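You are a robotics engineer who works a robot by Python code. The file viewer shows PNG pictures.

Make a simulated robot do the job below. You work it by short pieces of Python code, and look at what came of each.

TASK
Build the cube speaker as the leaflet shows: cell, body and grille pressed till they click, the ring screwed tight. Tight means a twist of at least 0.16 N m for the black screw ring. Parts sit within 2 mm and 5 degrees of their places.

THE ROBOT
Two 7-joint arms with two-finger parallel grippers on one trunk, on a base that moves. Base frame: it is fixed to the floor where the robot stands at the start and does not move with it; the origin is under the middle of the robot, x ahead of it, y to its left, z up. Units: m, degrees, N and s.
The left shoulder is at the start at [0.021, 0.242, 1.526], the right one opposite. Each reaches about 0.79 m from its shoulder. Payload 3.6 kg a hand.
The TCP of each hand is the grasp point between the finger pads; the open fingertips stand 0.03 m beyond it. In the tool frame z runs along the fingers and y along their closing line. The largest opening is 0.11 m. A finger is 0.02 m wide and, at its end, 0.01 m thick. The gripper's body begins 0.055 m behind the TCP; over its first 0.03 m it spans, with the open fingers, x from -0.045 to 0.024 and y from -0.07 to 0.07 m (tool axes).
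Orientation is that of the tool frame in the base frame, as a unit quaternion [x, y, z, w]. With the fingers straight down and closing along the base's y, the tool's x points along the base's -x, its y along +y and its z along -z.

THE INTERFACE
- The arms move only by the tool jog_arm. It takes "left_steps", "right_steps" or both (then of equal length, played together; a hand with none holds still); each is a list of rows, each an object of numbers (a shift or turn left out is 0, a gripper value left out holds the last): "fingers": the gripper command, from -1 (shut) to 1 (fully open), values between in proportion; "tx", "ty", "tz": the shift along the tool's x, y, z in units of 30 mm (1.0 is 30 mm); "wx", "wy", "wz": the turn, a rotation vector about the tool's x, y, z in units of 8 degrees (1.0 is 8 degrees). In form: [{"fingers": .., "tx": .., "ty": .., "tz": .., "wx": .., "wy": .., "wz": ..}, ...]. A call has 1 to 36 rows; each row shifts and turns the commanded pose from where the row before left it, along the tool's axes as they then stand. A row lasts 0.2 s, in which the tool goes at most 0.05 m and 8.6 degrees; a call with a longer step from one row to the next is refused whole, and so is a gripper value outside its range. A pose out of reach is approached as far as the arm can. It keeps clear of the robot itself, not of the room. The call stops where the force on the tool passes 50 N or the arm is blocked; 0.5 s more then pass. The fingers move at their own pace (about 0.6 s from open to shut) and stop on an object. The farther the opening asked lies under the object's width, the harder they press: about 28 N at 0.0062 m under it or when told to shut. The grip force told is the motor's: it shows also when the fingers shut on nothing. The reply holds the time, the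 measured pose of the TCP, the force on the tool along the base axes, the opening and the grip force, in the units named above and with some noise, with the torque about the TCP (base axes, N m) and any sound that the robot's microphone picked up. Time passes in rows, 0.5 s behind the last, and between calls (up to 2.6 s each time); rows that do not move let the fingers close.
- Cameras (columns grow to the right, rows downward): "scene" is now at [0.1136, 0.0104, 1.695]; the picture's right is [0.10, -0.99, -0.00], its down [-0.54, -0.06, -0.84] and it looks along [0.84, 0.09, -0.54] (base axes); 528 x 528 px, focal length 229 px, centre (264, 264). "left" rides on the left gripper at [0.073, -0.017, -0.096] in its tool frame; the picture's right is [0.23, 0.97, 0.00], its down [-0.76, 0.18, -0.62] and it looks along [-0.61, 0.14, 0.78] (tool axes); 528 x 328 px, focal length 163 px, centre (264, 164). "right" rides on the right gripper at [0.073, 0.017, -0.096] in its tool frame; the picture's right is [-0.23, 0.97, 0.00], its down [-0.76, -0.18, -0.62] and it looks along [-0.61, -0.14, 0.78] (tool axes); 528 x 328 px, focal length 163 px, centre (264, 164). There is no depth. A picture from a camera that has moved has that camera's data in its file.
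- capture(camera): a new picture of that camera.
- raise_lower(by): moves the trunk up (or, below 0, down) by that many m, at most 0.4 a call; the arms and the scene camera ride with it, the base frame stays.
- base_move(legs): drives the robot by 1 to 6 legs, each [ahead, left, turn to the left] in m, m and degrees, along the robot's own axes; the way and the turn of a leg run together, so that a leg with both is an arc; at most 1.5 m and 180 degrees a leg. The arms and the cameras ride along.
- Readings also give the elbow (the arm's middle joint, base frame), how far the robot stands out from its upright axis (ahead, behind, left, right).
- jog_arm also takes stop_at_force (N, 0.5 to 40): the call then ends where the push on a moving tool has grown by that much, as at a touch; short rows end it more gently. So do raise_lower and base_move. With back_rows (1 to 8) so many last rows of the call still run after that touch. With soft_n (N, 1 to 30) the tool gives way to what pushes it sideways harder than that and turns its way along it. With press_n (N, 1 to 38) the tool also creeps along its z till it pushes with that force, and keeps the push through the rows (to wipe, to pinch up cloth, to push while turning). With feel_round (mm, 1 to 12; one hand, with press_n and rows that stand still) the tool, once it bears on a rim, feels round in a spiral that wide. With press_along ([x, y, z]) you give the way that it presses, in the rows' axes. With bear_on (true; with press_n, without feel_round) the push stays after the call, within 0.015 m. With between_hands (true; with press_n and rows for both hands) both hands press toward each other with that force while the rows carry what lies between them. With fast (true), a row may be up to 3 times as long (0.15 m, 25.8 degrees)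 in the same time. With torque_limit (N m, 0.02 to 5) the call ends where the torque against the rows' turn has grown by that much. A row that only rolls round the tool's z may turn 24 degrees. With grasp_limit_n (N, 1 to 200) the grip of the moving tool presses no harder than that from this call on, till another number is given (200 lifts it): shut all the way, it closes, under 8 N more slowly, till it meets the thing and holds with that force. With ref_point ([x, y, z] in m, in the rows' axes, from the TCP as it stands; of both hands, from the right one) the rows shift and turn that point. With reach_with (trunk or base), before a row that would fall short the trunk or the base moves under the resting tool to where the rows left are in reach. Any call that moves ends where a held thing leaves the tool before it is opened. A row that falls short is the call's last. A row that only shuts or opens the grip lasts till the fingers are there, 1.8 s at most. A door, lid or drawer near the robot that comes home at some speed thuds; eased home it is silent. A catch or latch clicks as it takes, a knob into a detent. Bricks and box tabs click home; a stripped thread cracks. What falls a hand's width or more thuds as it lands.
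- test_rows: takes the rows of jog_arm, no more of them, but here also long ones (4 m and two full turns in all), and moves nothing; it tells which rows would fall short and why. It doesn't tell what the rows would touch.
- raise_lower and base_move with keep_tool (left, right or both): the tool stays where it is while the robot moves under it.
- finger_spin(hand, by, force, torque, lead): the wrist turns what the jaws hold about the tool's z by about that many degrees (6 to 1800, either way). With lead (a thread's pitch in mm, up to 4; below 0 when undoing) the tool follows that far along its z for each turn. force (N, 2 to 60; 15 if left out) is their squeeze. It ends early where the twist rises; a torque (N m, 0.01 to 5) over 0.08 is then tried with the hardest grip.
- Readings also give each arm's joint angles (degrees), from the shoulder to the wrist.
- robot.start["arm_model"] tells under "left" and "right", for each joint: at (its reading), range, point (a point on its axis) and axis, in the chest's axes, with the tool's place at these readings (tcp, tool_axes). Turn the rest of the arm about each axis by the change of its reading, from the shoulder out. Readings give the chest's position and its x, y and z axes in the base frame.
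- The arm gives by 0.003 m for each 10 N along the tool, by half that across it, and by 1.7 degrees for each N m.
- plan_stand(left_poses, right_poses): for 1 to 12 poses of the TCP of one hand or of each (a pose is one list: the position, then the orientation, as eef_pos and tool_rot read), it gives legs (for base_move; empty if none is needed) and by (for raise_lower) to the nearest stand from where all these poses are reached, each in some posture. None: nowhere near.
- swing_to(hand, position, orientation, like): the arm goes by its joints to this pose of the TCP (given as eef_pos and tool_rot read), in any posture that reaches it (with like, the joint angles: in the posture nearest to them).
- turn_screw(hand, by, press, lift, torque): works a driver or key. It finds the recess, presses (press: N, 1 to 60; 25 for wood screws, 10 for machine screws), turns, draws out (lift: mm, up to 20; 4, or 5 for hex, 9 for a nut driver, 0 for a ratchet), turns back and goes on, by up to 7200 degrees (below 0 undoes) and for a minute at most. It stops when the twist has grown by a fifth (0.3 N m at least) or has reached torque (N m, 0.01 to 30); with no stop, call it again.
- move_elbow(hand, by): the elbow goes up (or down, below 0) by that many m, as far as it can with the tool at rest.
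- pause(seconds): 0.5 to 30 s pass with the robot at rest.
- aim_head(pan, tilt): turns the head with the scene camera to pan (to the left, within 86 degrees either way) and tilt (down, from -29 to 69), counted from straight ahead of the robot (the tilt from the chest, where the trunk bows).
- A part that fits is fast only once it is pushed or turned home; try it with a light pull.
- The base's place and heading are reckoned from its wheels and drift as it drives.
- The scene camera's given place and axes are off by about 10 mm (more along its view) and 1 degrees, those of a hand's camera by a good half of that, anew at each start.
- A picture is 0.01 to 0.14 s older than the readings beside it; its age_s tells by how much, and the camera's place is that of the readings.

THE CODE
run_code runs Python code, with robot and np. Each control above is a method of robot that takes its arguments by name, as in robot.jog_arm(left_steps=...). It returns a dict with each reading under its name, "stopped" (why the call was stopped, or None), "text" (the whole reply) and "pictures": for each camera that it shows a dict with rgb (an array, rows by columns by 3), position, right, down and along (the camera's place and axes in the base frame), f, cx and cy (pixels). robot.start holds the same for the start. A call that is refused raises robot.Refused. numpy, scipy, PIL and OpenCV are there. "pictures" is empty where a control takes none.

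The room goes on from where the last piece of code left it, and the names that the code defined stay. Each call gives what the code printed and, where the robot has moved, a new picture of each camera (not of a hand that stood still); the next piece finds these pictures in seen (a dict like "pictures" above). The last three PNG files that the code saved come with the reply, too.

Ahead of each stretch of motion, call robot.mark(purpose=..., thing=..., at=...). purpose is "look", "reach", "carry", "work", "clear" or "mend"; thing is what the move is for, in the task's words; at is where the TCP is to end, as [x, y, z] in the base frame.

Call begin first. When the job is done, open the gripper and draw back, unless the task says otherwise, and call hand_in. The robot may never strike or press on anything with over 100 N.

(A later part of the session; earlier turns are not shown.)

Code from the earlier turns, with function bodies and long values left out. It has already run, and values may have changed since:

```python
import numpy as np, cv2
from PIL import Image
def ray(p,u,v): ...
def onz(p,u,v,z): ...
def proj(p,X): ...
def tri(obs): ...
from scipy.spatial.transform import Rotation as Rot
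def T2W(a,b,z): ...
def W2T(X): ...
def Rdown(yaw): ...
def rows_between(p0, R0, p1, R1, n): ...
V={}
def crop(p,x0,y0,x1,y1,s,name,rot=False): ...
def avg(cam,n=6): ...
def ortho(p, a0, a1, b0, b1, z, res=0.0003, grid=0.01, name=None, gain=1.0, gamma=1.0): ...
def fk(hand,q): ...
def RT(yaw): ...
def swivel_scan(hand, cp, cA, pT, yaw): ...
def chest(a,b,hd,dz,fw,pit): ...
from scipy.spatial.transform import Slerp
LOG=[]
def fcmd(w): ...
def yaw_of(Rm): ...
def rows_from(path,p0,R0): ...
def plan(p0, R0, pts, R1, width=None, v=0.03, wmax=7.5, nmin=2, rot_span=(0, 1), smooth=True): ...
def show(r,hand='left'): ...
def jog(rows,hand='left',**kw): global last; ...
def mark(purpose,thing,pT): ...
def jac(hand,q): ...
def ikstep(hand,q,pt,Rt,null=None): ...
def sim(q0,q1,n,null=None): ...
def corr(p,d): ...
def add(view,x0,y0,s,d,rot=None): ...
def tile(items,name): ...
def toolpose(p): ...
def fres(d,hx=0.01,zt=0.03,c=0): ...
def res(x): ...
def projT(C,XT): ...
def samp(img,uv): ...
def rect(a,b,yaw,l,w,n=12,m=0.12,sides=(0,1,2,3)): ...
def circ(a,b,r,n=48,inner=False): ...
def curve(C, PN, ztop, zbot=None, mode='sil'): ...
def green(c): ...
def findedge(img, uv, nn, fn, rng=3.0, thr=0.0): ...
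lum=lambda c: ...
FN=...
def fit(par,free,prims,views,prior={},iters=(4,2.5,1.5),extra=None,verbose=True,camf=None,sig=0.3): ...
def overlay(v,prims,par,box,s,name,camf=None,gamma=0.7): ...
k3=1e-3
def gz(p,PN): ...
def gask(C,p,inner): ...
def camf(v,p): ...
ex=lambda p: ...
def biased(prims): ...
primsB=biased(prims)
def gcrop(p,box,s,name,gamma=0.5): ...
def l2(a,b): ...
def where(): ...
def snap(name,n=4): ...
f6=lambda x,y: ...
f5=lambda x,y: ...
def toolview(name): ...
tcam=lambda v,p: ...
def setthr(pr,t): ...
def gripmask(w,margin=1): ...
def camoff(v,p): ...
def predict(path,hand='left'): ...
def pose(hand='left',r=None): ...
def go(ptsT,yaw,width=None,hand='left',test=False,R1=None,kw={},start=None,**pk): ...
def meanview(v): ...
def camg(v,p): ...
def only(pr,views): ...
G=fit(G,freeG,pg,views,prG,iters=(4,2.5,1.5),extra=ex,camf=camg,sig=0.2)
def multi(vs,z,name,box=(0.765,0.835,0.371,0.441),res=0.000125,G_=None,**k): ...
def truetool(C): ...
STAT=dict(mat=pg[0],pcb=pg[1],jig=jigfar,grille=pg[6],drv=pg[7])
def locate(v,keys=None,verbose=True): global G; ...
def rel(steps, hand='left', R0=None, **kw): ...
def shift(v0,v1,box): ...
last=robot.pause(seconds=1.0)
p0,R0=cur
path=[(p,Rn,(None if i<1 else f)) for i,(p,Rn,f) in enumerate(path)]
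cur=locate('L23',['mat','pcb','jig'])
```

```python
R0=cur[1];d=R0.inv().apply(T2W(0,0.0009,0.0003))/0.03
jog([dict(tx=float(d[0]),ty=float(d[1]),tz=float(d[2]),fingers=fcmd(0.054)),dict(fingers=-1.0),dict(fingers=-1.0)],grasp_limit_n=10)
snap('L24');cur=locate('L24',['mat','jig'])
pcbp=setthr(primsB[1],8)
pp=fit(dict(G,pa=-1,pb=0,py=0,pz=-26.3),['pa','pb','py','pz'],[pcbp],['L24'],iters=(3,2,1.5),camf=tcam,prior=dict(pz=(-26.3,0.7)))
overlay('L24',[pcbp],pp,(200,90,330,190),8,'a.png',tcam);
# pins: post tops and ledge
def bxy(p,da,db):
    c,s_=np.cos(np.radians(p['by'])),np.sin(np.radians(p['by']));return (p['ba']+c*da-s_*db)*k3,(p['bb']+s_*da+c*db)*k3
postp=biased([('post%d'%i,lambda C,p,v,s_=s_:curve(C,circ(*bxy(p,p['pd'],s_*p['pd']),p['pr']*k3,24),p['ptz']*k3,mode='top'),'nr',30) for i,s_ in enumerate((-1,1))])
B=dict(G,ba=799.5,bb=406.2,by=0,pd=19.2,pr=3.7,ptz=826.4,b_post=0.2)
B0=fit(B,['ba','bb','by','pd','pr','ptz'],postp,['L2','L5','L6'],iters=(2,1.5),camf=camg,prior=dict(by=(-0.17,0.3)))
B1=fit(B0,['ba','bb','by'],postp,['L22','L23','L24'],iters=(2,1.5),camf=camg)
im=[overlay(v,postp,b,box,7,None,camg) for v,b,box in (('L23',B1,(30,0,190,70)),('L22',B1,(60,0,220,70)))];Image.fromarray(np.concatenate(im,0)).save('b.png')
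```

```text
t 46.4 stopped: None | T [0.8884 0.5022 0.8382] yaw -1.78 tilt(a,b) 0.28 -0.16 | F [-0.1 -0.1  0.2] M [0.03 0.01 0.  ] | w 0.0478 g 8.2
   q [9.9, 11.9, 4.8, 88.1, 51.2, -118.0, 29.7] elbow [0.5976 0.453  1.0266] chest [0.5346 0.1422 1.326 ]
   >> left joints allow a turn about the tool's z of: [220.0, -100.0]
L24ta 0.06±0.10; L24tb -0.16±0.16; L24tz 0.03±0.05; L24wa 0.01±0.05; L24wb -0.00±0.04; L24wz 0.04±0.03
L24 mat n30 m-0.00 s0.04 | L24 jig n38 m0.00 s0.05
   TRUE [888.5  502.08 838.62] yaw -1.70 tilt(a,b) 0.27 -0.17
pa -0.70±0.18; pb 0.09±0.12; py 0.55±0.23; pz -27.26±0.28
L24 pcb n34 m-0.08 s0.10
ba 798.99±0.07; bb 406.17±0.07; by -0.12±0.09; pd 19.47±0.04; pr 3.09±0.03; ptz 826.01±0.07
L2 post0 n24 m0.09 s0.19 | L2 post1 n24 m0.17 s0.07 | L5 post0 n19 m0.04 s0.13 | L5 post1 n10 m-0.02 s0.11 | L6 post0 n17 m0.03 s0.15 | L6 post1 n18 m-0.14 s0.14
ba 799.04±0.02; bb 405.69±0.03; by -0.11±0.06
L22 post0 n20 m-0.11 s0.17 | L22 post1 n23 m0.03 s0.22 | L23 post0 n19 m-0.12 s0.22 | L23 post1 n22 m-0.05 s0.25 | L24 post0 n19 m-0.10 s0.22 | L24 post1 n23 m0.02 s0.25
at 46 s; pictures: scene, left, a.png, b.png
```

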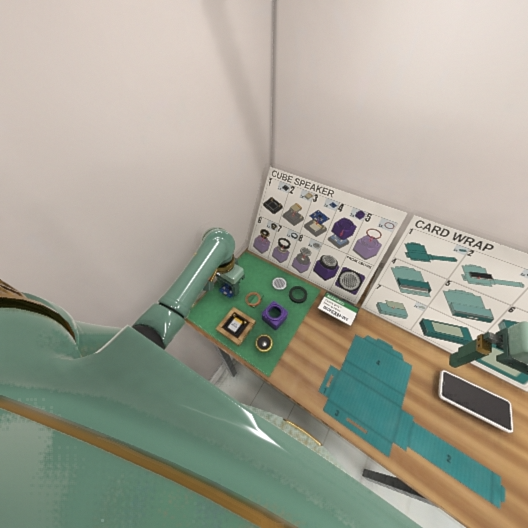

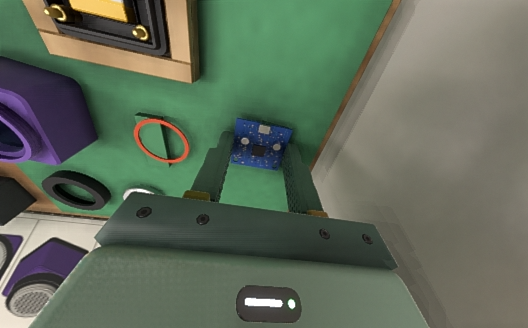

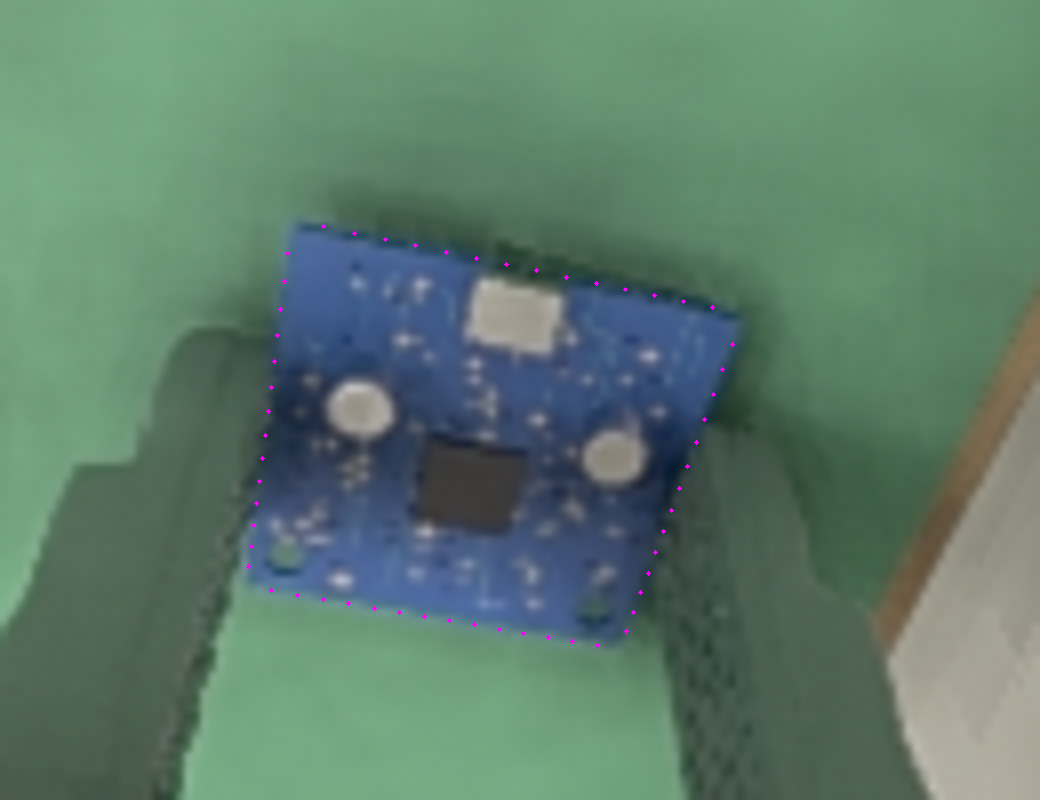

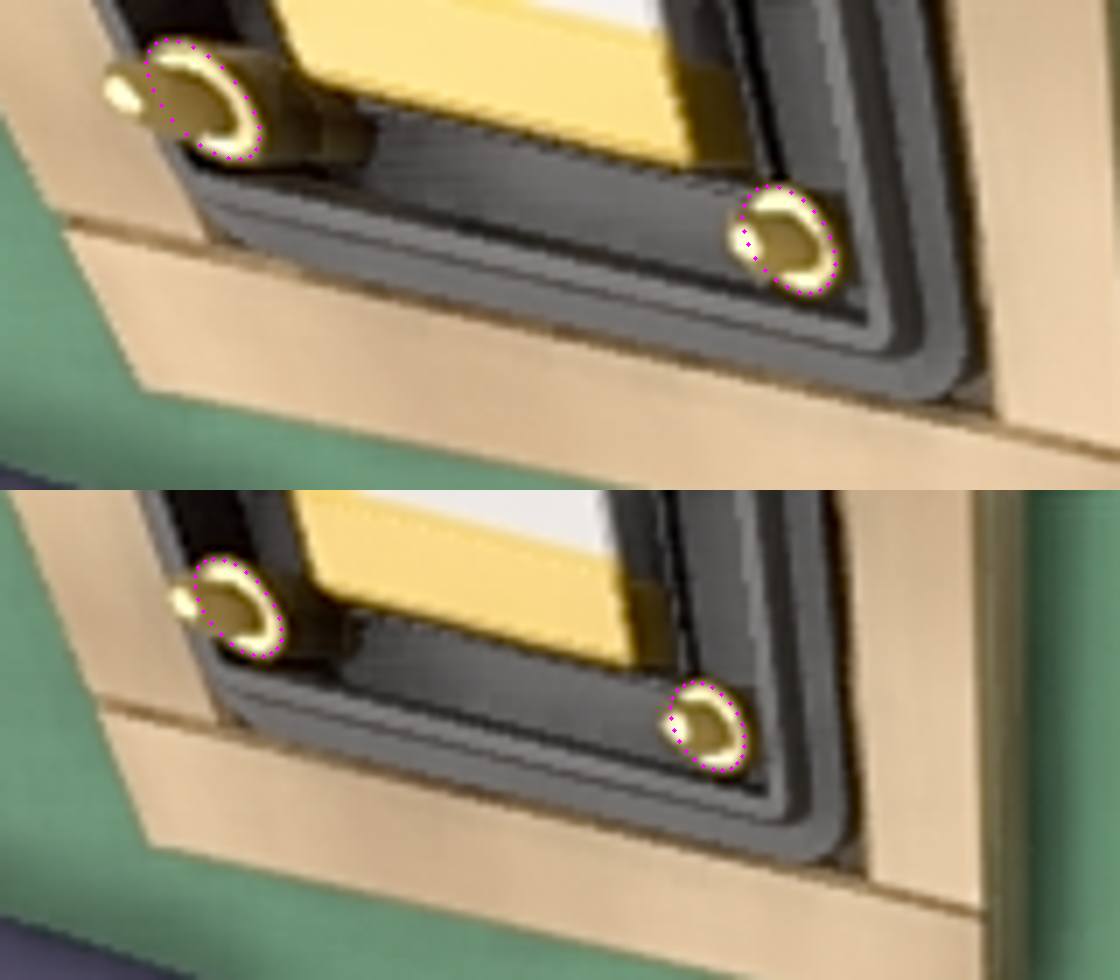

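```python
def pxy(p,da,db):
    c,s_=np.cos(np.radians(p['py'])),np.sin(np.radians(p['py']));return (p['pa']+c*da-s_*db)*k3,(p['pb']+s_*da+c*db)*k3
FN['b']=lambda c:c[...,2]
holep=[('hole%d'%i,lambda C,p,v,s_=s_:curve(C,circ(*pxy(p,p['ha'],s_*p['hb']),p['hr']*k3,20),p['pz']*k3,mode='top'),'b',12) for i,s_ in enumerate((-1,1))]
H=fit(dict(G,ha=19,hb=19.3,hr=2.1),['ha','hb','hr'],holep,['L4','L5','L6','L7'],iters=(2,1.2),camf=camg)
pp2=fit(dict(pp,ha=H['ha'],hb=H['hb'],hr=H['hr']),['pa','pb','py','pz'],[pcbp]+holep,['L24'],iters=(1.5,1.2),camf=tcam,prior=dict(pz=(-26.6,0.3)))
print('holes in tool',[np.array(pxy(pp2,H['ha'],s_*H['hb']))*1e3 for s_ in(-1,1)],'pins',[np.array(bxy(B1,B1['pd'],s_*B1['pd']))*1e3 for s_ in(-1,1)])
```

```text
ha 19.02±0.03; hb 19.46±0.03; hr 2.37±0.02
L4 hole0 n20 m-0.12 s0.19 | L4 hole1 n20 m-0.16 s0.08 | L5 hole0 n20 m-0.01 s0.06 | L5 hole1 n20 m-0.10 s0.08 | L6 hole0 n20 m0.19 s0.15 | L6 hole1 n20 m-0.04 s0.08 | L7 hole0 n20 m0.12 s0.13
pa -0.92±0.14; pb -0.06±0.08; py 0.47±0.15; pz -26.82±0.19
L24 pcb n34 m-0.09 s0.08 | L24 hole0 n14 m0.17 s0.19 | L24 hole1 n14 m0.03 s0.11
holes in tool [array([ 18.2543, -19.3711]), array([17.9368, 19.5575])] pins [array([818.4664, 386.187 ]), array([818.5404, 425.1209])]
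at 46 s; pictures: none, as the robot has not moved
```

```python
CMD=[T2W(0.8876,0.5017,0.8391),RT(-1.5)]
def integ(rows,p,Rm):
    p=np.array(p)
    for r_ in rows:
        p=p+Rm.apply(np.array([r_.get(k,0) for k in('tx','ty','tz')])*0.03);Rm=Rm*Rot.from_rotvec(np.radians(8*np.array([r_.get(k,0) for k in('wx','wy','wz')])))
    return [p,Rm]
def jog(rows,hand='left',**kw):
    global last,CMD
    r=robot.jog_arm(**{hand+'_steps':rows},**kw);last=r;LOG.append(r);show(r,hand)
    if hand=='left':
        if r['stopped'] or 'press_n' in kw: CMD=list(pose())
        else: CMD=integ(rows,*CMD)
    return r
def blend(cur,k=0.4):
    global CMD
    print('   true-cmd',(W2T(cur[0]-CMD[0])*1e3).round(2),W2T(np.degrees((cur[1]*CMD[1].inv()).as_rotvec())).round(2))
    CMD=[CMD[0]+k*(cur[0]-CMD[0]),Slerp([0,1],Rot.concatenate([CMD[1],cur[1]]))(k)]
mark('carry','board',(0.8004,0.4057,0.8545))
go([(0.887,0.501,0.858),(0.873,0.486,0.874),(0.81,0.416,0.876),(0.8004,0.4057,0.866)],-0.5,start=CMD,v=0.022)
snap('L25');cur=locate('L25',['mat','jig','drv']);blend(cur)
pp3=fit(pp2,['pa','pb','py','pz'],[pcbp],['L25'],iters=(1.5,1.2),camf=tcam,prior=dict(pz=(-26.8,0.3)))
print([shift('L24','L25',b) for b in ((238,132,285,160),)])
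gcrop(V['L25'],(205,70,325,185),9,'a.png',0.6)
```

```text
pred elbow max b 0.452 end [0.5147 0.3875 1.0129] q end [  -7.    1.    1.  114.   49. -132.   44.] qmin [  -7.    0.    1.   90.   49. -135.   32.] qmax [  10.   11.    7.  114.   55. -121.   44.]
10 every row is in reach
t 48.7 stopped: None | T [0.8012 0.4061 0.8673] yaw -0.59 tilt(a,b) 0.25 -0.05 | F [ 0.1 -0.1  0.9] M [ 0.03  0.02 -0.01] | w 0.0473 g 8.1
   q [-6.9, 1.1, 0.5, 114.2, 49.2, -131.3, 44.0] elbow [0.512  0.3869 1.0142] chest [0.5345 0.1421 1.3262]
   >> left joints allow a turn about the tool's z of: [250.0, -10.0]
L25ta 0.11±0.10; L25tb -0.55±0.08; L25tz 0.07±0.07; L25wa 0.05±0.02; L25wb -0.00±0.04; L25wz -0.07±0.01
L25 mat n88 m-0.01 s0.05 | L25 jig n34 m-0.01 s0.10 | L25 drv n23 m0.03 s0.05
   TRUE [801.14 405.63 866.94] yaw -0.67 tilt(a,b) 0.22 -0.04
   true-cmd [ 0.74 -0.07  0.94] [-0.04 -0.22 -0.17]
pa -0.86±0.15; pb -0.15±0.11; py 0.17±0.22; pz -26.99±0.22
L25 pcb n34 m-0.08 s0.14
[array([ 0.07, -0.24])]
at 49 s; pictures: scene, left, a.png
```

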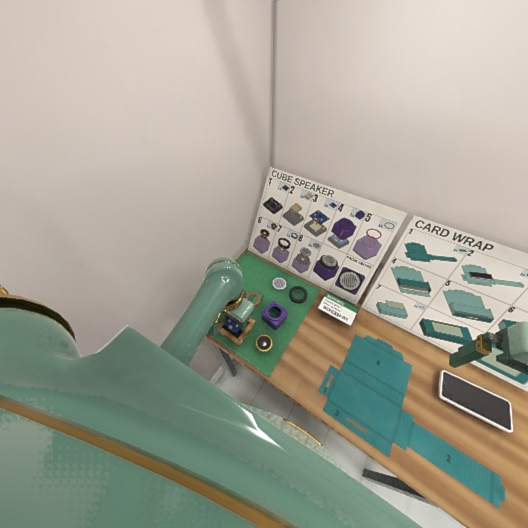

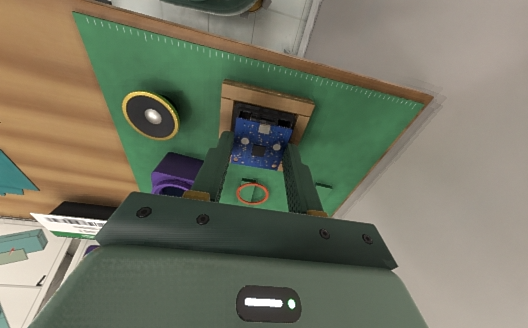

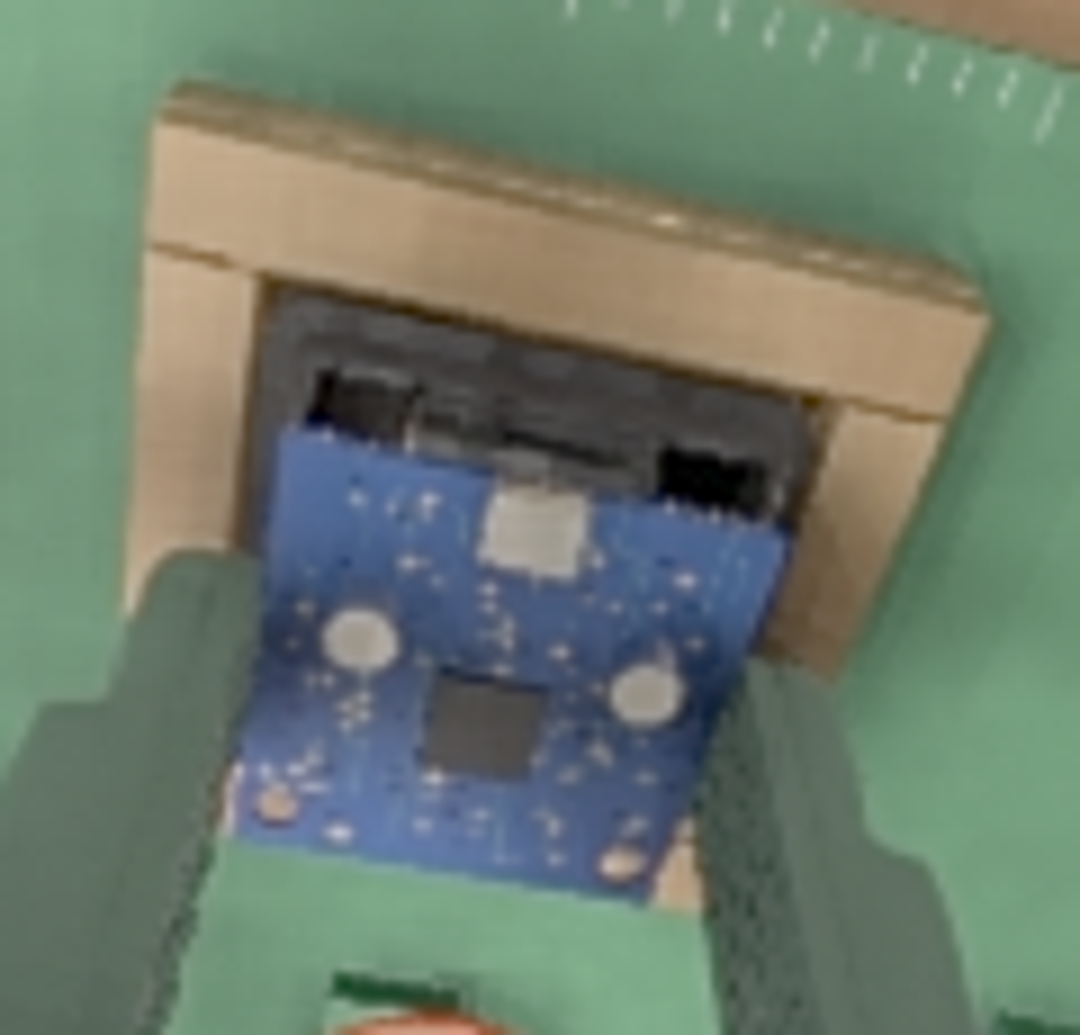

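```python
rel([(-0.55,0.12,-2.0,0.2),(0,0,-2)]+[(0,0,-1.3)]*8,R0=CMD[1],stop_at_force=3)
snap('L26');cur=locate('L26',['mat','jig','drv']);blend(cur)
print([shift('L25','L26',b) for b in ((238,132,285,145),(238,148,280,160))])
gcrop(V['L26'],(205,85,325,190),9,'a.png',0.6)
```

```text
t 51.0 stopped: stopped in row 9 (left hand): the force on the tool changed by as much as was asked; the commanded pose now lies on the row's line, as far along as the tool got | T [0.8001 0.4056 0.8553] yaw -0.11 tilt(a,b) 0.14 -0.08 | F [-0.9  0.3  1.2] M [0.04 0.03 0.05] | w 0.0478 g 8.9
   q [-7.3, 2.2, -0.4, 112.3, 47.6, -127.4, 43.1] elbow [0.5135 0.3946 1.0147] chest [0.5343 0.142  1.3262]
   >> left joints allow a turn about the tool's z of: [250.0, -20.0]
   >> stopped in row 9 (left hand): the force on the tool changed by as much as was asked; the commanded pose now lies on the row's line, as far along as the tool got
L26ta 0.64±0.10; L26tb -0.21±0.07; L26tz -0.42±0.07; L26wa 0.02±0.02; L26wb -0.02±0.04; L26wz -0.03±0.01
L26 mat n83 m-0.02 s0.07 | L26 jig n50 m0.01 s0.10 | L26 drv n23 m0.05 s0.07
   TRUE [800.22 405.56 855.21] yaw -0.18 tilt(a,b) 0.16 -0.01
   true-cmd [ 0.69 -0.21 -0.38] [ 0.02 -0.02 -0.03]
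[array([-0.01,  0.03]), array([-0.01, -0.03])]
at 51 s; pictures: scene, left, a.png
```

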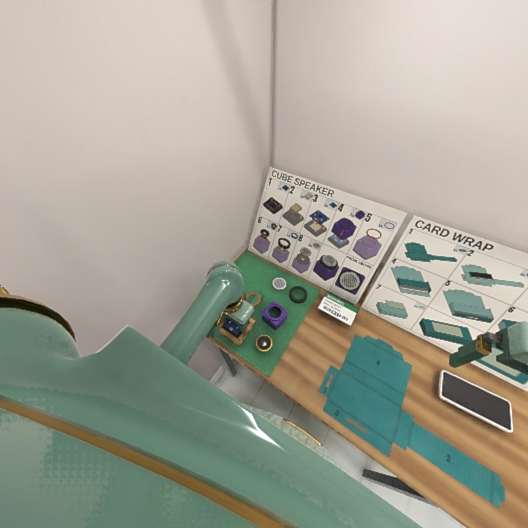

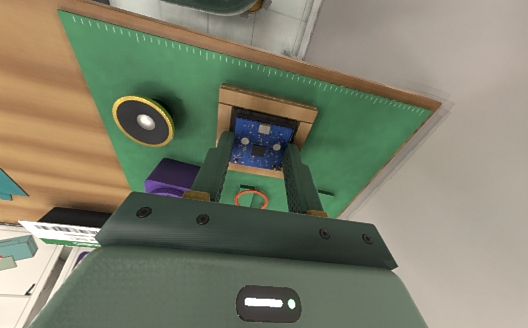

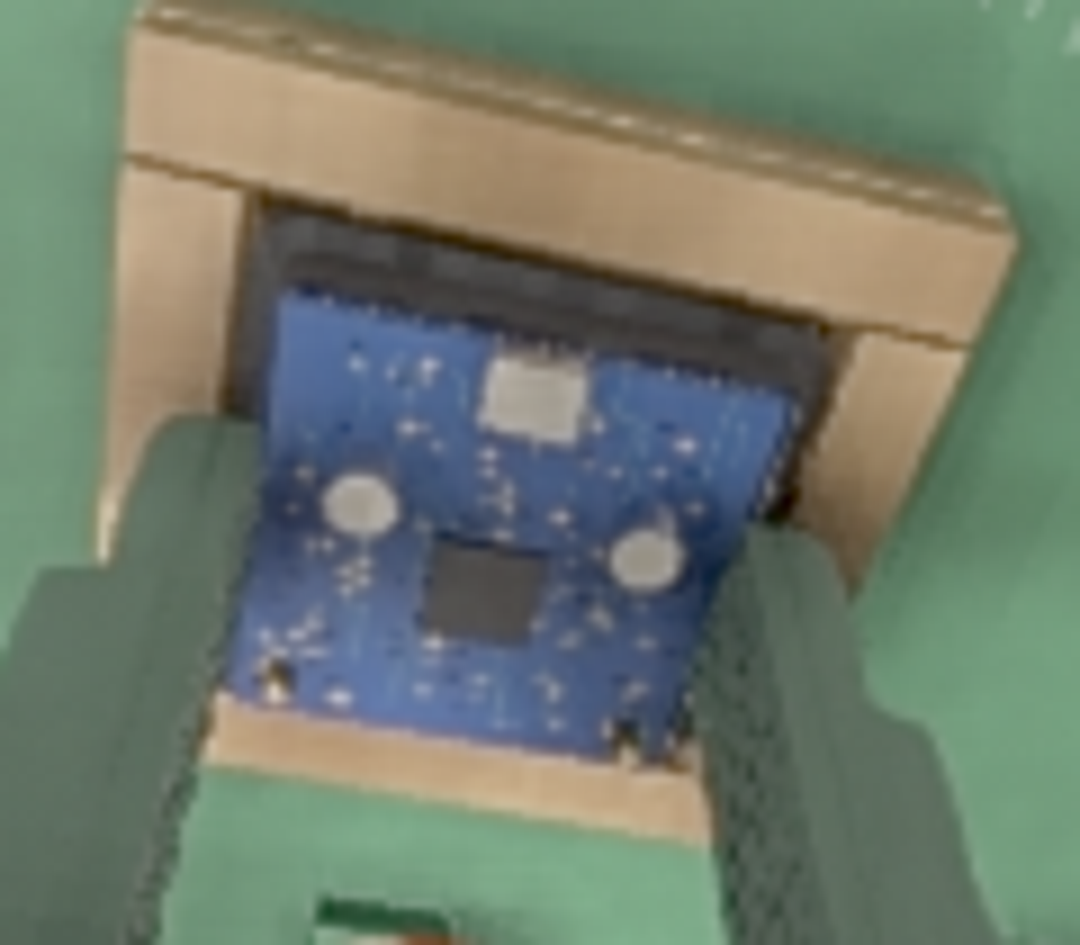

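```python
FN['pur']=lambda c:c[...,1]-0.5*(c[...,0]+c[...,2])
def cprim(nm,cx,cy,r,z,fn,thr,mode='top',inner=False,n=48):
    return (nm,lambda C,p,v:curve(C,circ(p[cx]*k3,p[cy]*k3,p[r]*k3,n,inner),p[z]*k3,mode=mode),fn,thr)
bodysq=('bsq',lambda C,p,v:curve(C,rect(p['oa_']*k3,p['ob_']*k3,p['oy_'],p['ol']*k3,p['ol']*k3,16,0.12),p['osz']*k3,p['obz']*k3),'pur',15)
bodytop=('btop',lambda C,p,v:curve(C,rect(p['oa_']*k3,p['ob_']*k3,p['oy_'],p['ol']*k3,p['ol']*k3,16,0.12),p['osz']*k3,mode='near'),'dark',15)
neckn=cprim('neck','oa_','ob_','nr','nz','dark',12,'near')
necki=cprim('necki','oa_','ob_','nri','nz','dark',12,'near',True)
hole=cprim('seat','oa_','ob_','hr_','sz','dark',12,'top',True)
bp=[bodysq,bodytop,neckn,necki,hole]
O=dict(G,oa_=889,ob_=322,oy_=-7,ol=56,osz=838,obz=803,nr=26,nz=845,nri=23,hr_=19.5,sz=841)
ims=[overlay(v,bp,O,box,4,None,camg) for v,box in (('L2',(170,45,260,135)),('L4',(80,30,200,120)),('L5',(65,90,175,180)))]
ims2=[overlay(v,bp,O,box,4,None,camg) for v,box in (('L3',(165,0,255,90)),('L22',(0,50,120,140)),('L9',(130,130,240,220)))]
Image.fromarray(np.concatenate([np.concatenate(ims,1),np.concatenate(ims2,1)],0)).save('a.png')
```

```text
at 51 s; pictures: a.png
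```

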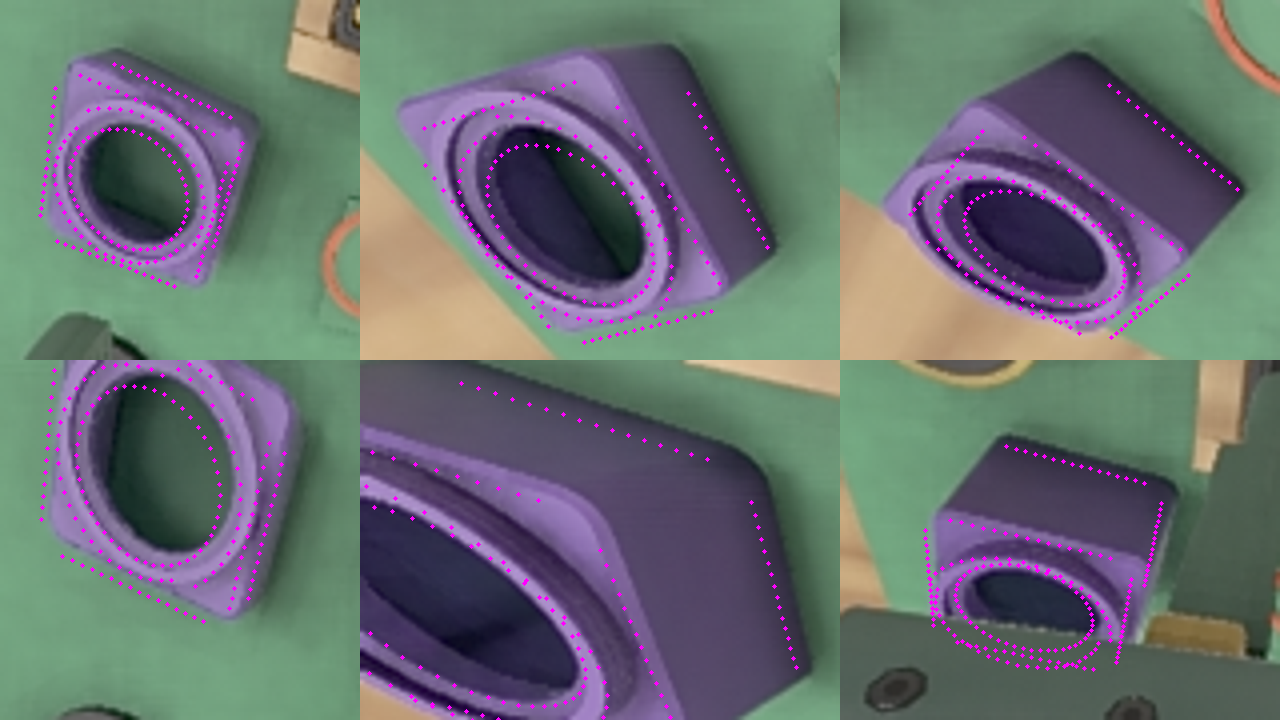

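```python
vs=['L2','L3','L4','L5','L6','L9','L22']
O.update(oa_=885,ob_=323.5)
O=fit(O,['oa_','ob_','oy_','ol','osz'],[bodysq,bodytop],vs,iters=(4,2.5,1.5),camf=camg)
O.update(nz=O['osz']+7,sz=O['osz']+3.5)
neckf=cprim('neckf','oa_','ob_','nri','nz','light',12,'near',True)
holef=cprim('seat','oa_','ob_','hr_','sz','dark',12,'near',True)
O=fit(O,['nr','nz'],[neckn],vs,iters=(3,2,1.5),camf=camg)
O['nri']=O['nr']-3
O=fit(O,['nri'],[necki],vs,iters=(2,1.5),camf=camg)
O=fit(O,['hr_','sz'],[holef],['L2','L3','L4','L5'],iters=(2,1.5),camf=camg)
bp=[bodysq,bodytop,neckn,necki,holef]
ims=[overlay(v,bp,O,box,5,None,camg) for v,box in (('L4',(80,30,200,120)),('L5',(65,90,175,180)))]
ims2=[overlay(v,bp,O,box,5,None,camg) for v,box in (('L22',(0,65,120,155)),('L2',(160,45,270,135)))]
Image.fromarray(np.concatenate([np.concatenate(ims,1),np.concatenate(ims2,1)],0)).save('a.png')
```

```text
oa_ 884.93±0.03; ob_ 326.26±0.05; oy_ -7.76±0.08; ol 58.16±0.04; osz 839.83±0.05
L2 bsq n32 m0.01 s0.07 | L2 btop n15 m-0.41 s0.88 | L3 bsq n29 m-0.04 s0.11 | L3 btop n6 m-0.46 s0.72 | L4 bsq n41 m-0.00 s0.08 | L4 btop n16 m-0.00 s0.09 | L5 bsq n34 m-0.07 s0.06 | L5 btop n16 m0.07 s0.04 | L6 bsq n14 m0.06 s0.08 | L9 bsq n10 m0.06 s0.07 | L9 btop n16 m0.03 s0.11 | L22 bsq n7 m0.08 s0.09 | L22 btop n23 m0.04 s0.12
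nr 26.04±0.05; nz 848.19±0.07
L2 neck n19 m0.02 s0.09 | L3 neck n16 m-0.03 s0.25 | L4 neck n21 m-0.02 s0.13 | L5 neck n22 m0.06 s0.10 | L6 neck n5 m-0.06 s0.17 | L9 neck n17 m-0.00 s0.09 | L22 neck n17 m-0.04 s0.07
nri 23.18±0.03
L2 necki n27 m-0.11 s0.17 | L3 necki n20 m-0.11 s0.10 | L4 necki n26 m0.04 s0.14 | L5 necki n26 m0.14 s0.17 | L6 necki n12 m0.08 s0.07 | L22 necki n11 m0.06 s0.17
hr_ 19.14±0.06; sz 844.89±0.11
L2 seat n27 m0.11 s0.18 | L3 seat n27 m0.00 s0.25 | L4 seat n26 m-0.04 s0.11 | L5 seat n26 m0.07 s0.14
at 51 s; pictures: a.png
```

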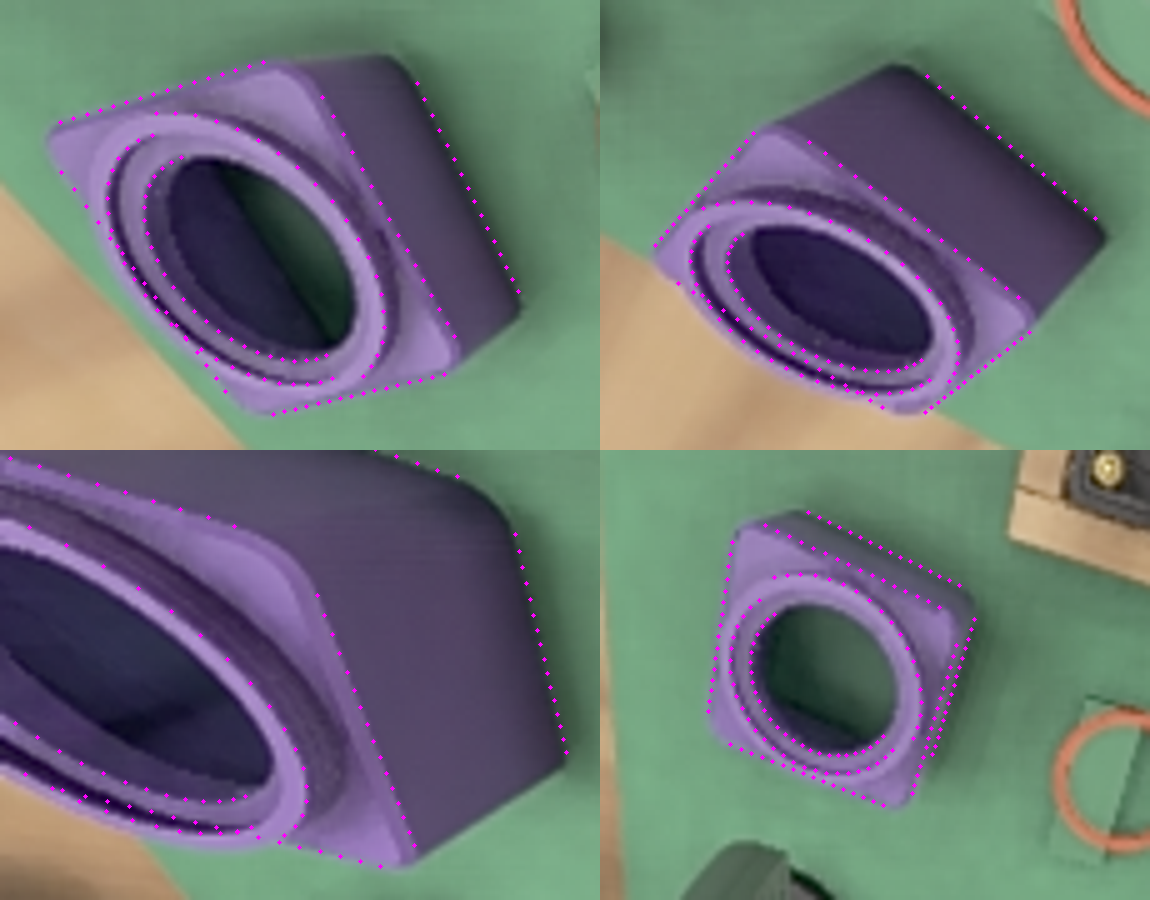

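```python
mark('clear','board',(0.80,0.4056,0.875))
rel([(0,0,0.6,0,0.056),(0,0,0.4),(0,0,3)],R0=CMD[1])
mark('reach','body',(0.8849,0.3263,0.848))
go([(0.803,0.404,0.878),(0.82,0.39,0.892),(0.875,0.336,0.893),(0.8849,0.3263,0.886)],-7.76,0.076,start=CMD,v=0.025)
snap('L27');cur=locate('L27',['mat','jig','drv']);blend(cur)
overlay('L27',bp+[STAT['jig']],O,(180,0,480,200),4,'a.png',camg);
```

```text
t 52.2 stopped: None | T [0.8005 0.4065 0.8593] yaw -0.11 tilt(a,b) 0.14 -0.08 | F [-0.1 -0.8  0. ] M [0.01 0.01 0.02] | w 0.0567 g 0.0
   q [-7.3, 1.7, 0.1, 113.1, 48.2, -129.0, 43.5] elbow [0.5114 0.3908 1.0123] chest [0.5346 0.142  1.3262]
   >> left joints allow a turn about the tool's z of: [250.0, -10.0]
pred elbow max b 0.386 end [0.6019 0.3512 1.0201] q end [   9.   -6.   -9.  100.   46. -136.   48.] qmin [  -7.   -6.   -9.  100.   46. -141.   44.] qmax [   9.    0.    1.  116.   51. -133.   48.]
8 every row is in reach
t 54.2 stopped: None | T [0.8847 0.3253 0.8869] yaw -8.05 tilt(a,b) 0.18 0.27 | F [-0.3 -1.   0.6] M [-0.01 -0.03 -0.02] | w 0.0765 g 0.1
   q [8.7, -5.4, -9.4, 100.5, 46.4, -136.1, 48.4] elbow [0.6012 0.3529 1.0227] chest [0.5348 0.142  1.3257]
   >> left joints allow a turn about the tool's z of: [250.0, 0.0]
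L27ta 1.29±0.08; L27tb 0.05±0.09; L27tz -0.82±0.07; L27wa -0.01±0.02; L27wb 0.02±0.03; L27wz 0.03±0.02
L27 mat n59 m0.01 s0.06 | L27 jig n55 m-0.02 s0.07 | L27 drv n27 m0.01 s0.07
   TRUE [884.99 325.5  886.1 ] yaw -8.00 tilt(a,b) 0.17 0.21
   true-cmd [ 0.09 -0.8   0.1 ] [ 0.21 -0.17 -0.24]
at 54 s; pictures: scene, left, a.png
```

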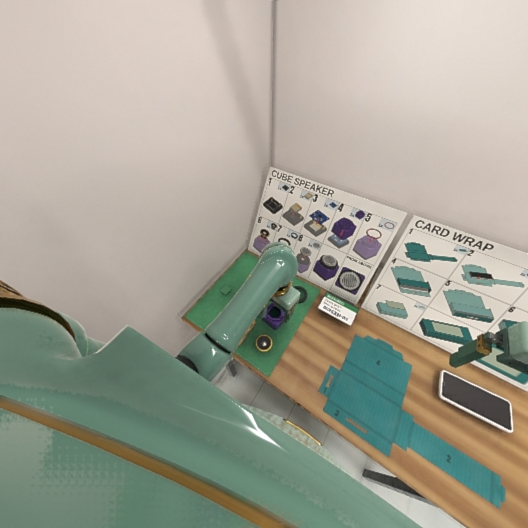

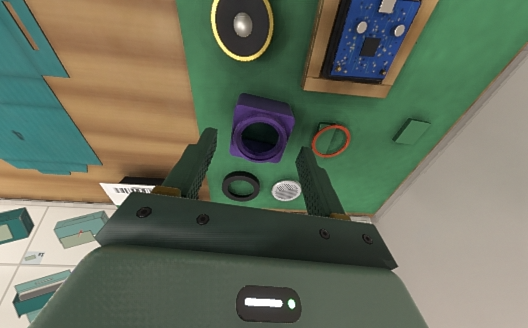

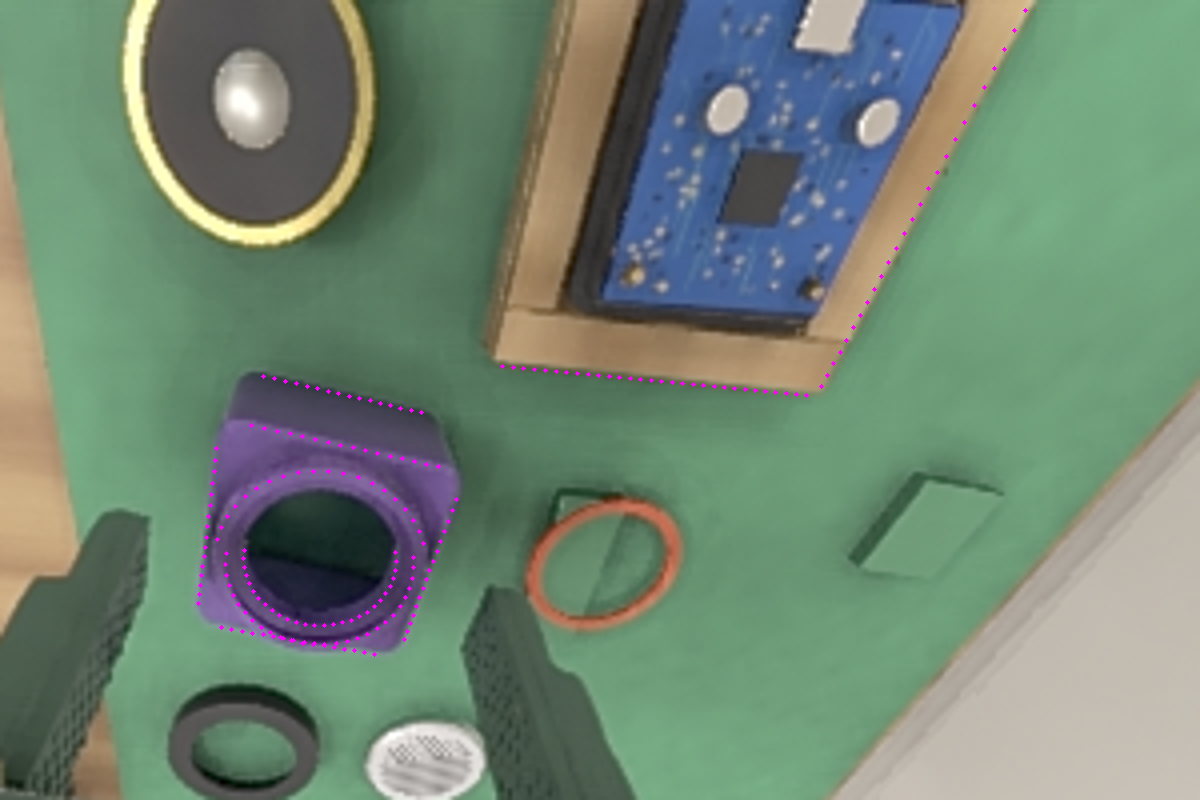

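```python
FN['blu']=lambda c:-(c[...,2]-c[...,0])
def pz_(p,PN): return (p['pz']+p['pta']*(PN[0][:,0]/k3-p['pa'])/24)*k3
def pcbt(C,p,v):
    PN=rect(p['pa']*k3,p['pb']*k3,p['py'],p['pl']*k3,p['pl']*k3,16,0.06);return curve(C,PN,pz_(p,PN),mode='top')
pcb2=('pcb',pcbt,'nb',12)
Q=fit(dict(G,pa=799.5,pb=405.7,py=0,pz=827.6,pta=0),['pa','pb','py','pz','pta'],[pcb2],['L27'],iters=(2.5,1.5),camf=camg,prior=dict(pta=(0,1)))
ortho(camg('L27',G),0.755,0.845,0.36,0.45,0.8276,0.0001,0.005,'a.png',gain=1.2,gamma=0.6)
go((0.8849,0.3263,0.848),-7.76,0.07,start=CMD,v=0.015,nmin=3)
jog([dict(fingers=-1.0),dict(fingers=-1.0)],grasp_limit_n=200)
snap('L28');cur=locate('L28',['mat','jig','drv']);blend(cur)
OT=fit(dict(O,oa_=0,ob_=0,oy_=0,osz=O['osz']-848,nz=O['nz']-848,sz=O['sz']-848,obz=803-848),['oa_','ob_','oy_'],[setthr(b,6) for b in bp],['L28'],iters=(2.5,1.5),camf=tcam)
overlay('L28',bp,OT,(200,85,330,205),8,'b.png',tcam,0.55);
```

```text
pa 799.85±0.11; pb 405.90±0.21; py 1.86±0.26; pz 827.98±0.41; pta -0.65±0.29
L27 pcb n44 m-0.01 s0.13
pred elbow max b 0.376 end [0.6004 0.3758 1.0175] q end [   9.   -1.  -13.   94.   44. -124.   45.] qmin [   9.   -5.  -13.   94.   44. -134.   45.] qmax [   9.   -1.  -10.   99.   46. -124.   48.]
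4 every row is in reach
t 55.3 stopped: None | T [0.8856 0.3268 0.8472] yaw -8.05 tilt(a,b) 0.07 0.25 | F [ 0.2 -0.3  0.1] M [-0.03 -0.02  0.01] | w 0.0704 g 0.0
   q [8.9, -0.3, -13.8, 93.7, 43.9, -123.7, 45.6] elbow [0.6001 0.3767 1.0172] chest [0.5347 0.1415 1.3281]
   >> left joints allow a turn about the tool's z of: [240.0, -20.0]
t 56.3 stopped: None | T [0.8853 0.3275 0.8479] yaw -8.05 tilt(a,b) 0.07 0.25 | F [-0.1 -0.3 -0.3] M [-0.03 -0.02 -0.02] | w 0.0568 g 28.0
   q [9.0, -0.4, -13.8, 93.5, 43.8, -123.6, 45.6] elbow [0.6001 0.3767 1.0172] chest [0.5346 0.1414 1.3281]
   >> left joints allow a turn about the tool's z of: [240.0, -20.0]
L28ta 0.89±0.07; L28tb -0.21±0.07; L28tz -0.16±0.05; L28wa 0.02±0.02; L28wb -0.08±0.03; L28wz 0.00±0.02
L28 mat n41 m-0.02 s0.06 | L28 jig n53 m0.02 s0.07 | L28 drv n24 m0.00 s0.10
   TRUE [885.54 326.38 847.55] yaw -8.06 tilt(a,b) 0.09 0.27
   true-cmd [ 0.64  0.08 -0.45] [ 0.27 -0.09 -0.3 ]
oa_ 0.22±0.04; ob_ 0.01±0.07; oy_ 0.21±0.18
L28 bsq n28 m-0.06 s0.09 | L28 btop n16 m0.13 s0.15 | L28 neck n15 m0.10 s0.10 | L28 necki n24 m0.01 s0.13 | L28 seat n14 m-0.14 s0.35
at 56 s; pictures: scene, left, a.png, b.png
```

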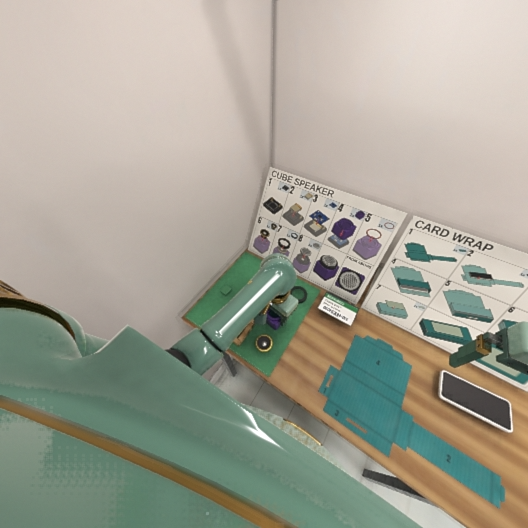

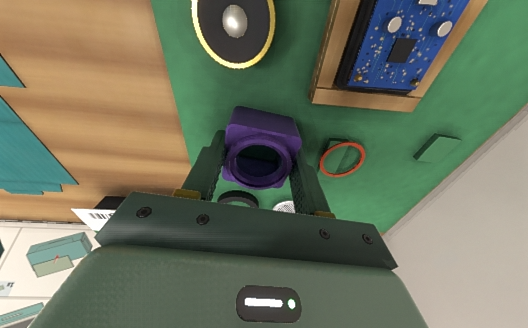

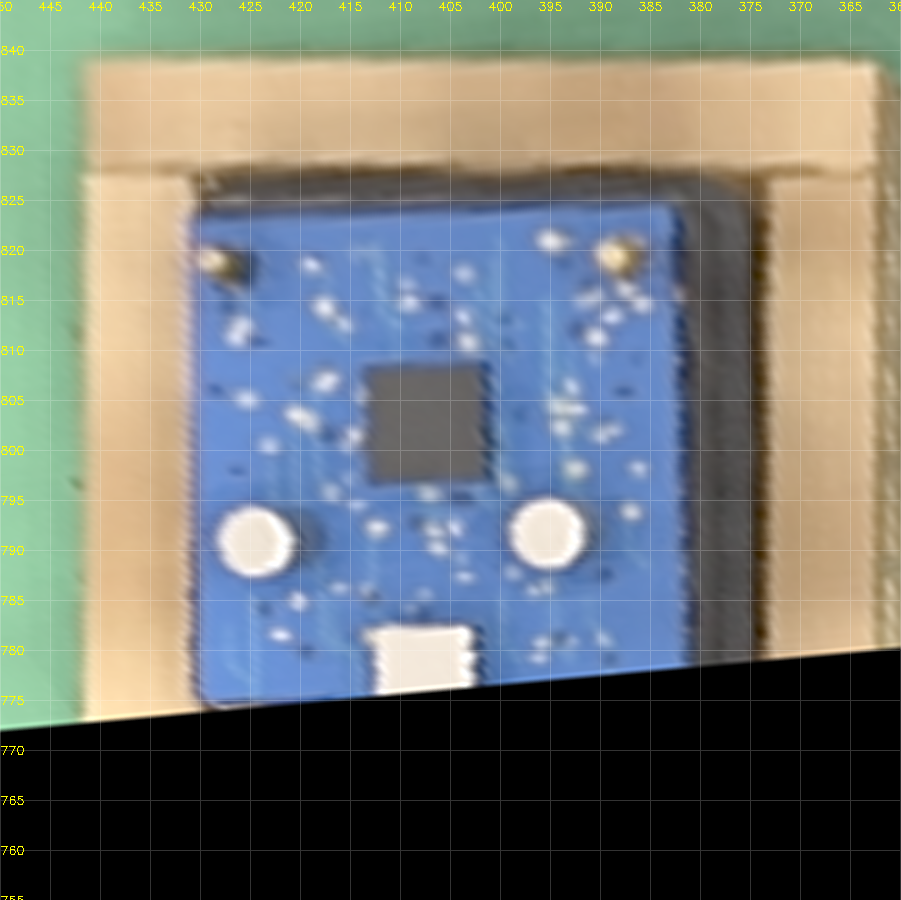

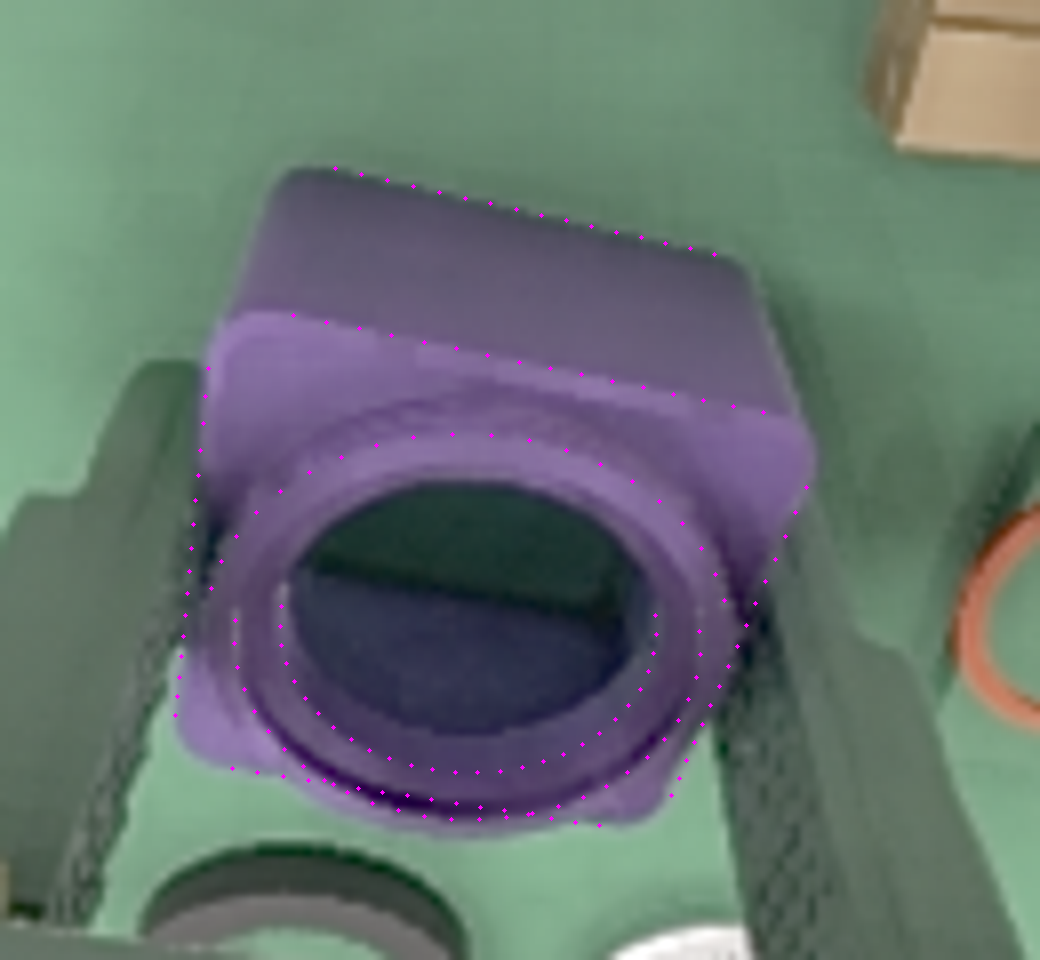

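```python
def bodyfit(v,z0,sd=0.4,start=None):
    def wrap(pr):
        def f(C,p,v_,g=pr[1]):
            q=dict(p);q.update(osz=O['osz']-p['z0'],nz=O['nz']-p['z0'],sz=O['sz']-p['z0'],obz=803-p['z0']);return g(C,q,v_)
        return (pr[0],f,pr[2],6)
    return fit(dict(start or O,oa_=0,ob_=0,oy_=0,z0=z0),['oa_','ob_','oy_','z0'],[wrap(b) for b in bp[:4]],[v],iters=(2,1.5),camf=tcam,prior=dict(z0=(z0,sd)))
OT=bodyfit('L28',847.55)
Q=fit(Q,['pa','pb','py','pz','pta'],[pcb2],['L27','L28'],iters=(1.5,),camf=camg,prior=dict(pta=(0,1)))
mark('carry','body',(0.7998,0.4059,0.865))
go([(0.885,0.327,0.872),(0.87,0.341,0.888),(0.812,0.395,0.889),(0.7998,0.4059,0.882)],-0.2,start=CMD,v=0.022)
snap('L29');cur=locate('L29',['mat','jig','drv']);blend(cur)
print(shift('L28','L29',(235,140,290,185)))
gcrop(V['L29'],(200,65,330,195),8,'a.png',0.55)
```

```text
oa_ 0.13±0.09; ob_ 0.05±0.08; oy_ 0.17±0.18; z0 847.88±0.14
L28 bsq n28 m-0.10 s0.08 | L28 btop n16 m0.08 s0.15 | L28 neck n15 m0.09 s0.13 | L28 necki n24 m0.02 s0.16
pa 799.61±0.08; pb 406.25±0.13; py 2.59±0.22; pz 827.38±0.21; pta -1.06±0.20
L27 pcb n44 m0.16 s0.22 | L28 pcb n43 m-0.23 s0.43
pred elbow max b 0.387 end [0.5166 0.3874 1.0149] q end [  -7.    1.    1.  117.   52. -137.   48.] qmin [  -7.   -4.  -13.   95.   45. -140.   47.] qmax [   9.    1.    1.  117.   52. -126.   50.]
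9 every row is in reach
t 58.5 stopped: None | T [0.8024 0.4065 0.8825] yaw -0.34 tilt(a,b) -0.35 -0.45 | F [ 0.4 -0.5 -1.3] M [-0.01 -0.02 -0.01] | w 0.0568 g 27.8
   q [-6.0, 0.1, 1.6, 116.8, 53.5, -138.2, 47.8] elbow [0.5203 0.3814 1.0142] chest [0.5338 0.1409 1.3273]
   >> left joints allow a turn about the tool's z of: [250.0, -10.0]
L29ta -0.02±0.12; L29tb 0.11±0.09; L29tz 0.65±0.08; L29wa 0.07±0.02; L29wb -0.01±0.04; L29wz 0.00±0.01
L29 mat n88 m0.00 s0.06 | L29 jig n49 m0.07 s0.27 | L29 drv n22 m-0.07 s0.09
   TRUE [801.55 406.58 883.15] yaw -0.32 tilt(a,b) -0.20 -0.44
   true-cmd [1.75 0.68 1.15] [-0.44  0.2  -0.12]
[0.18 1.32]
at 59 s; pictures: scene, left, a.png
```

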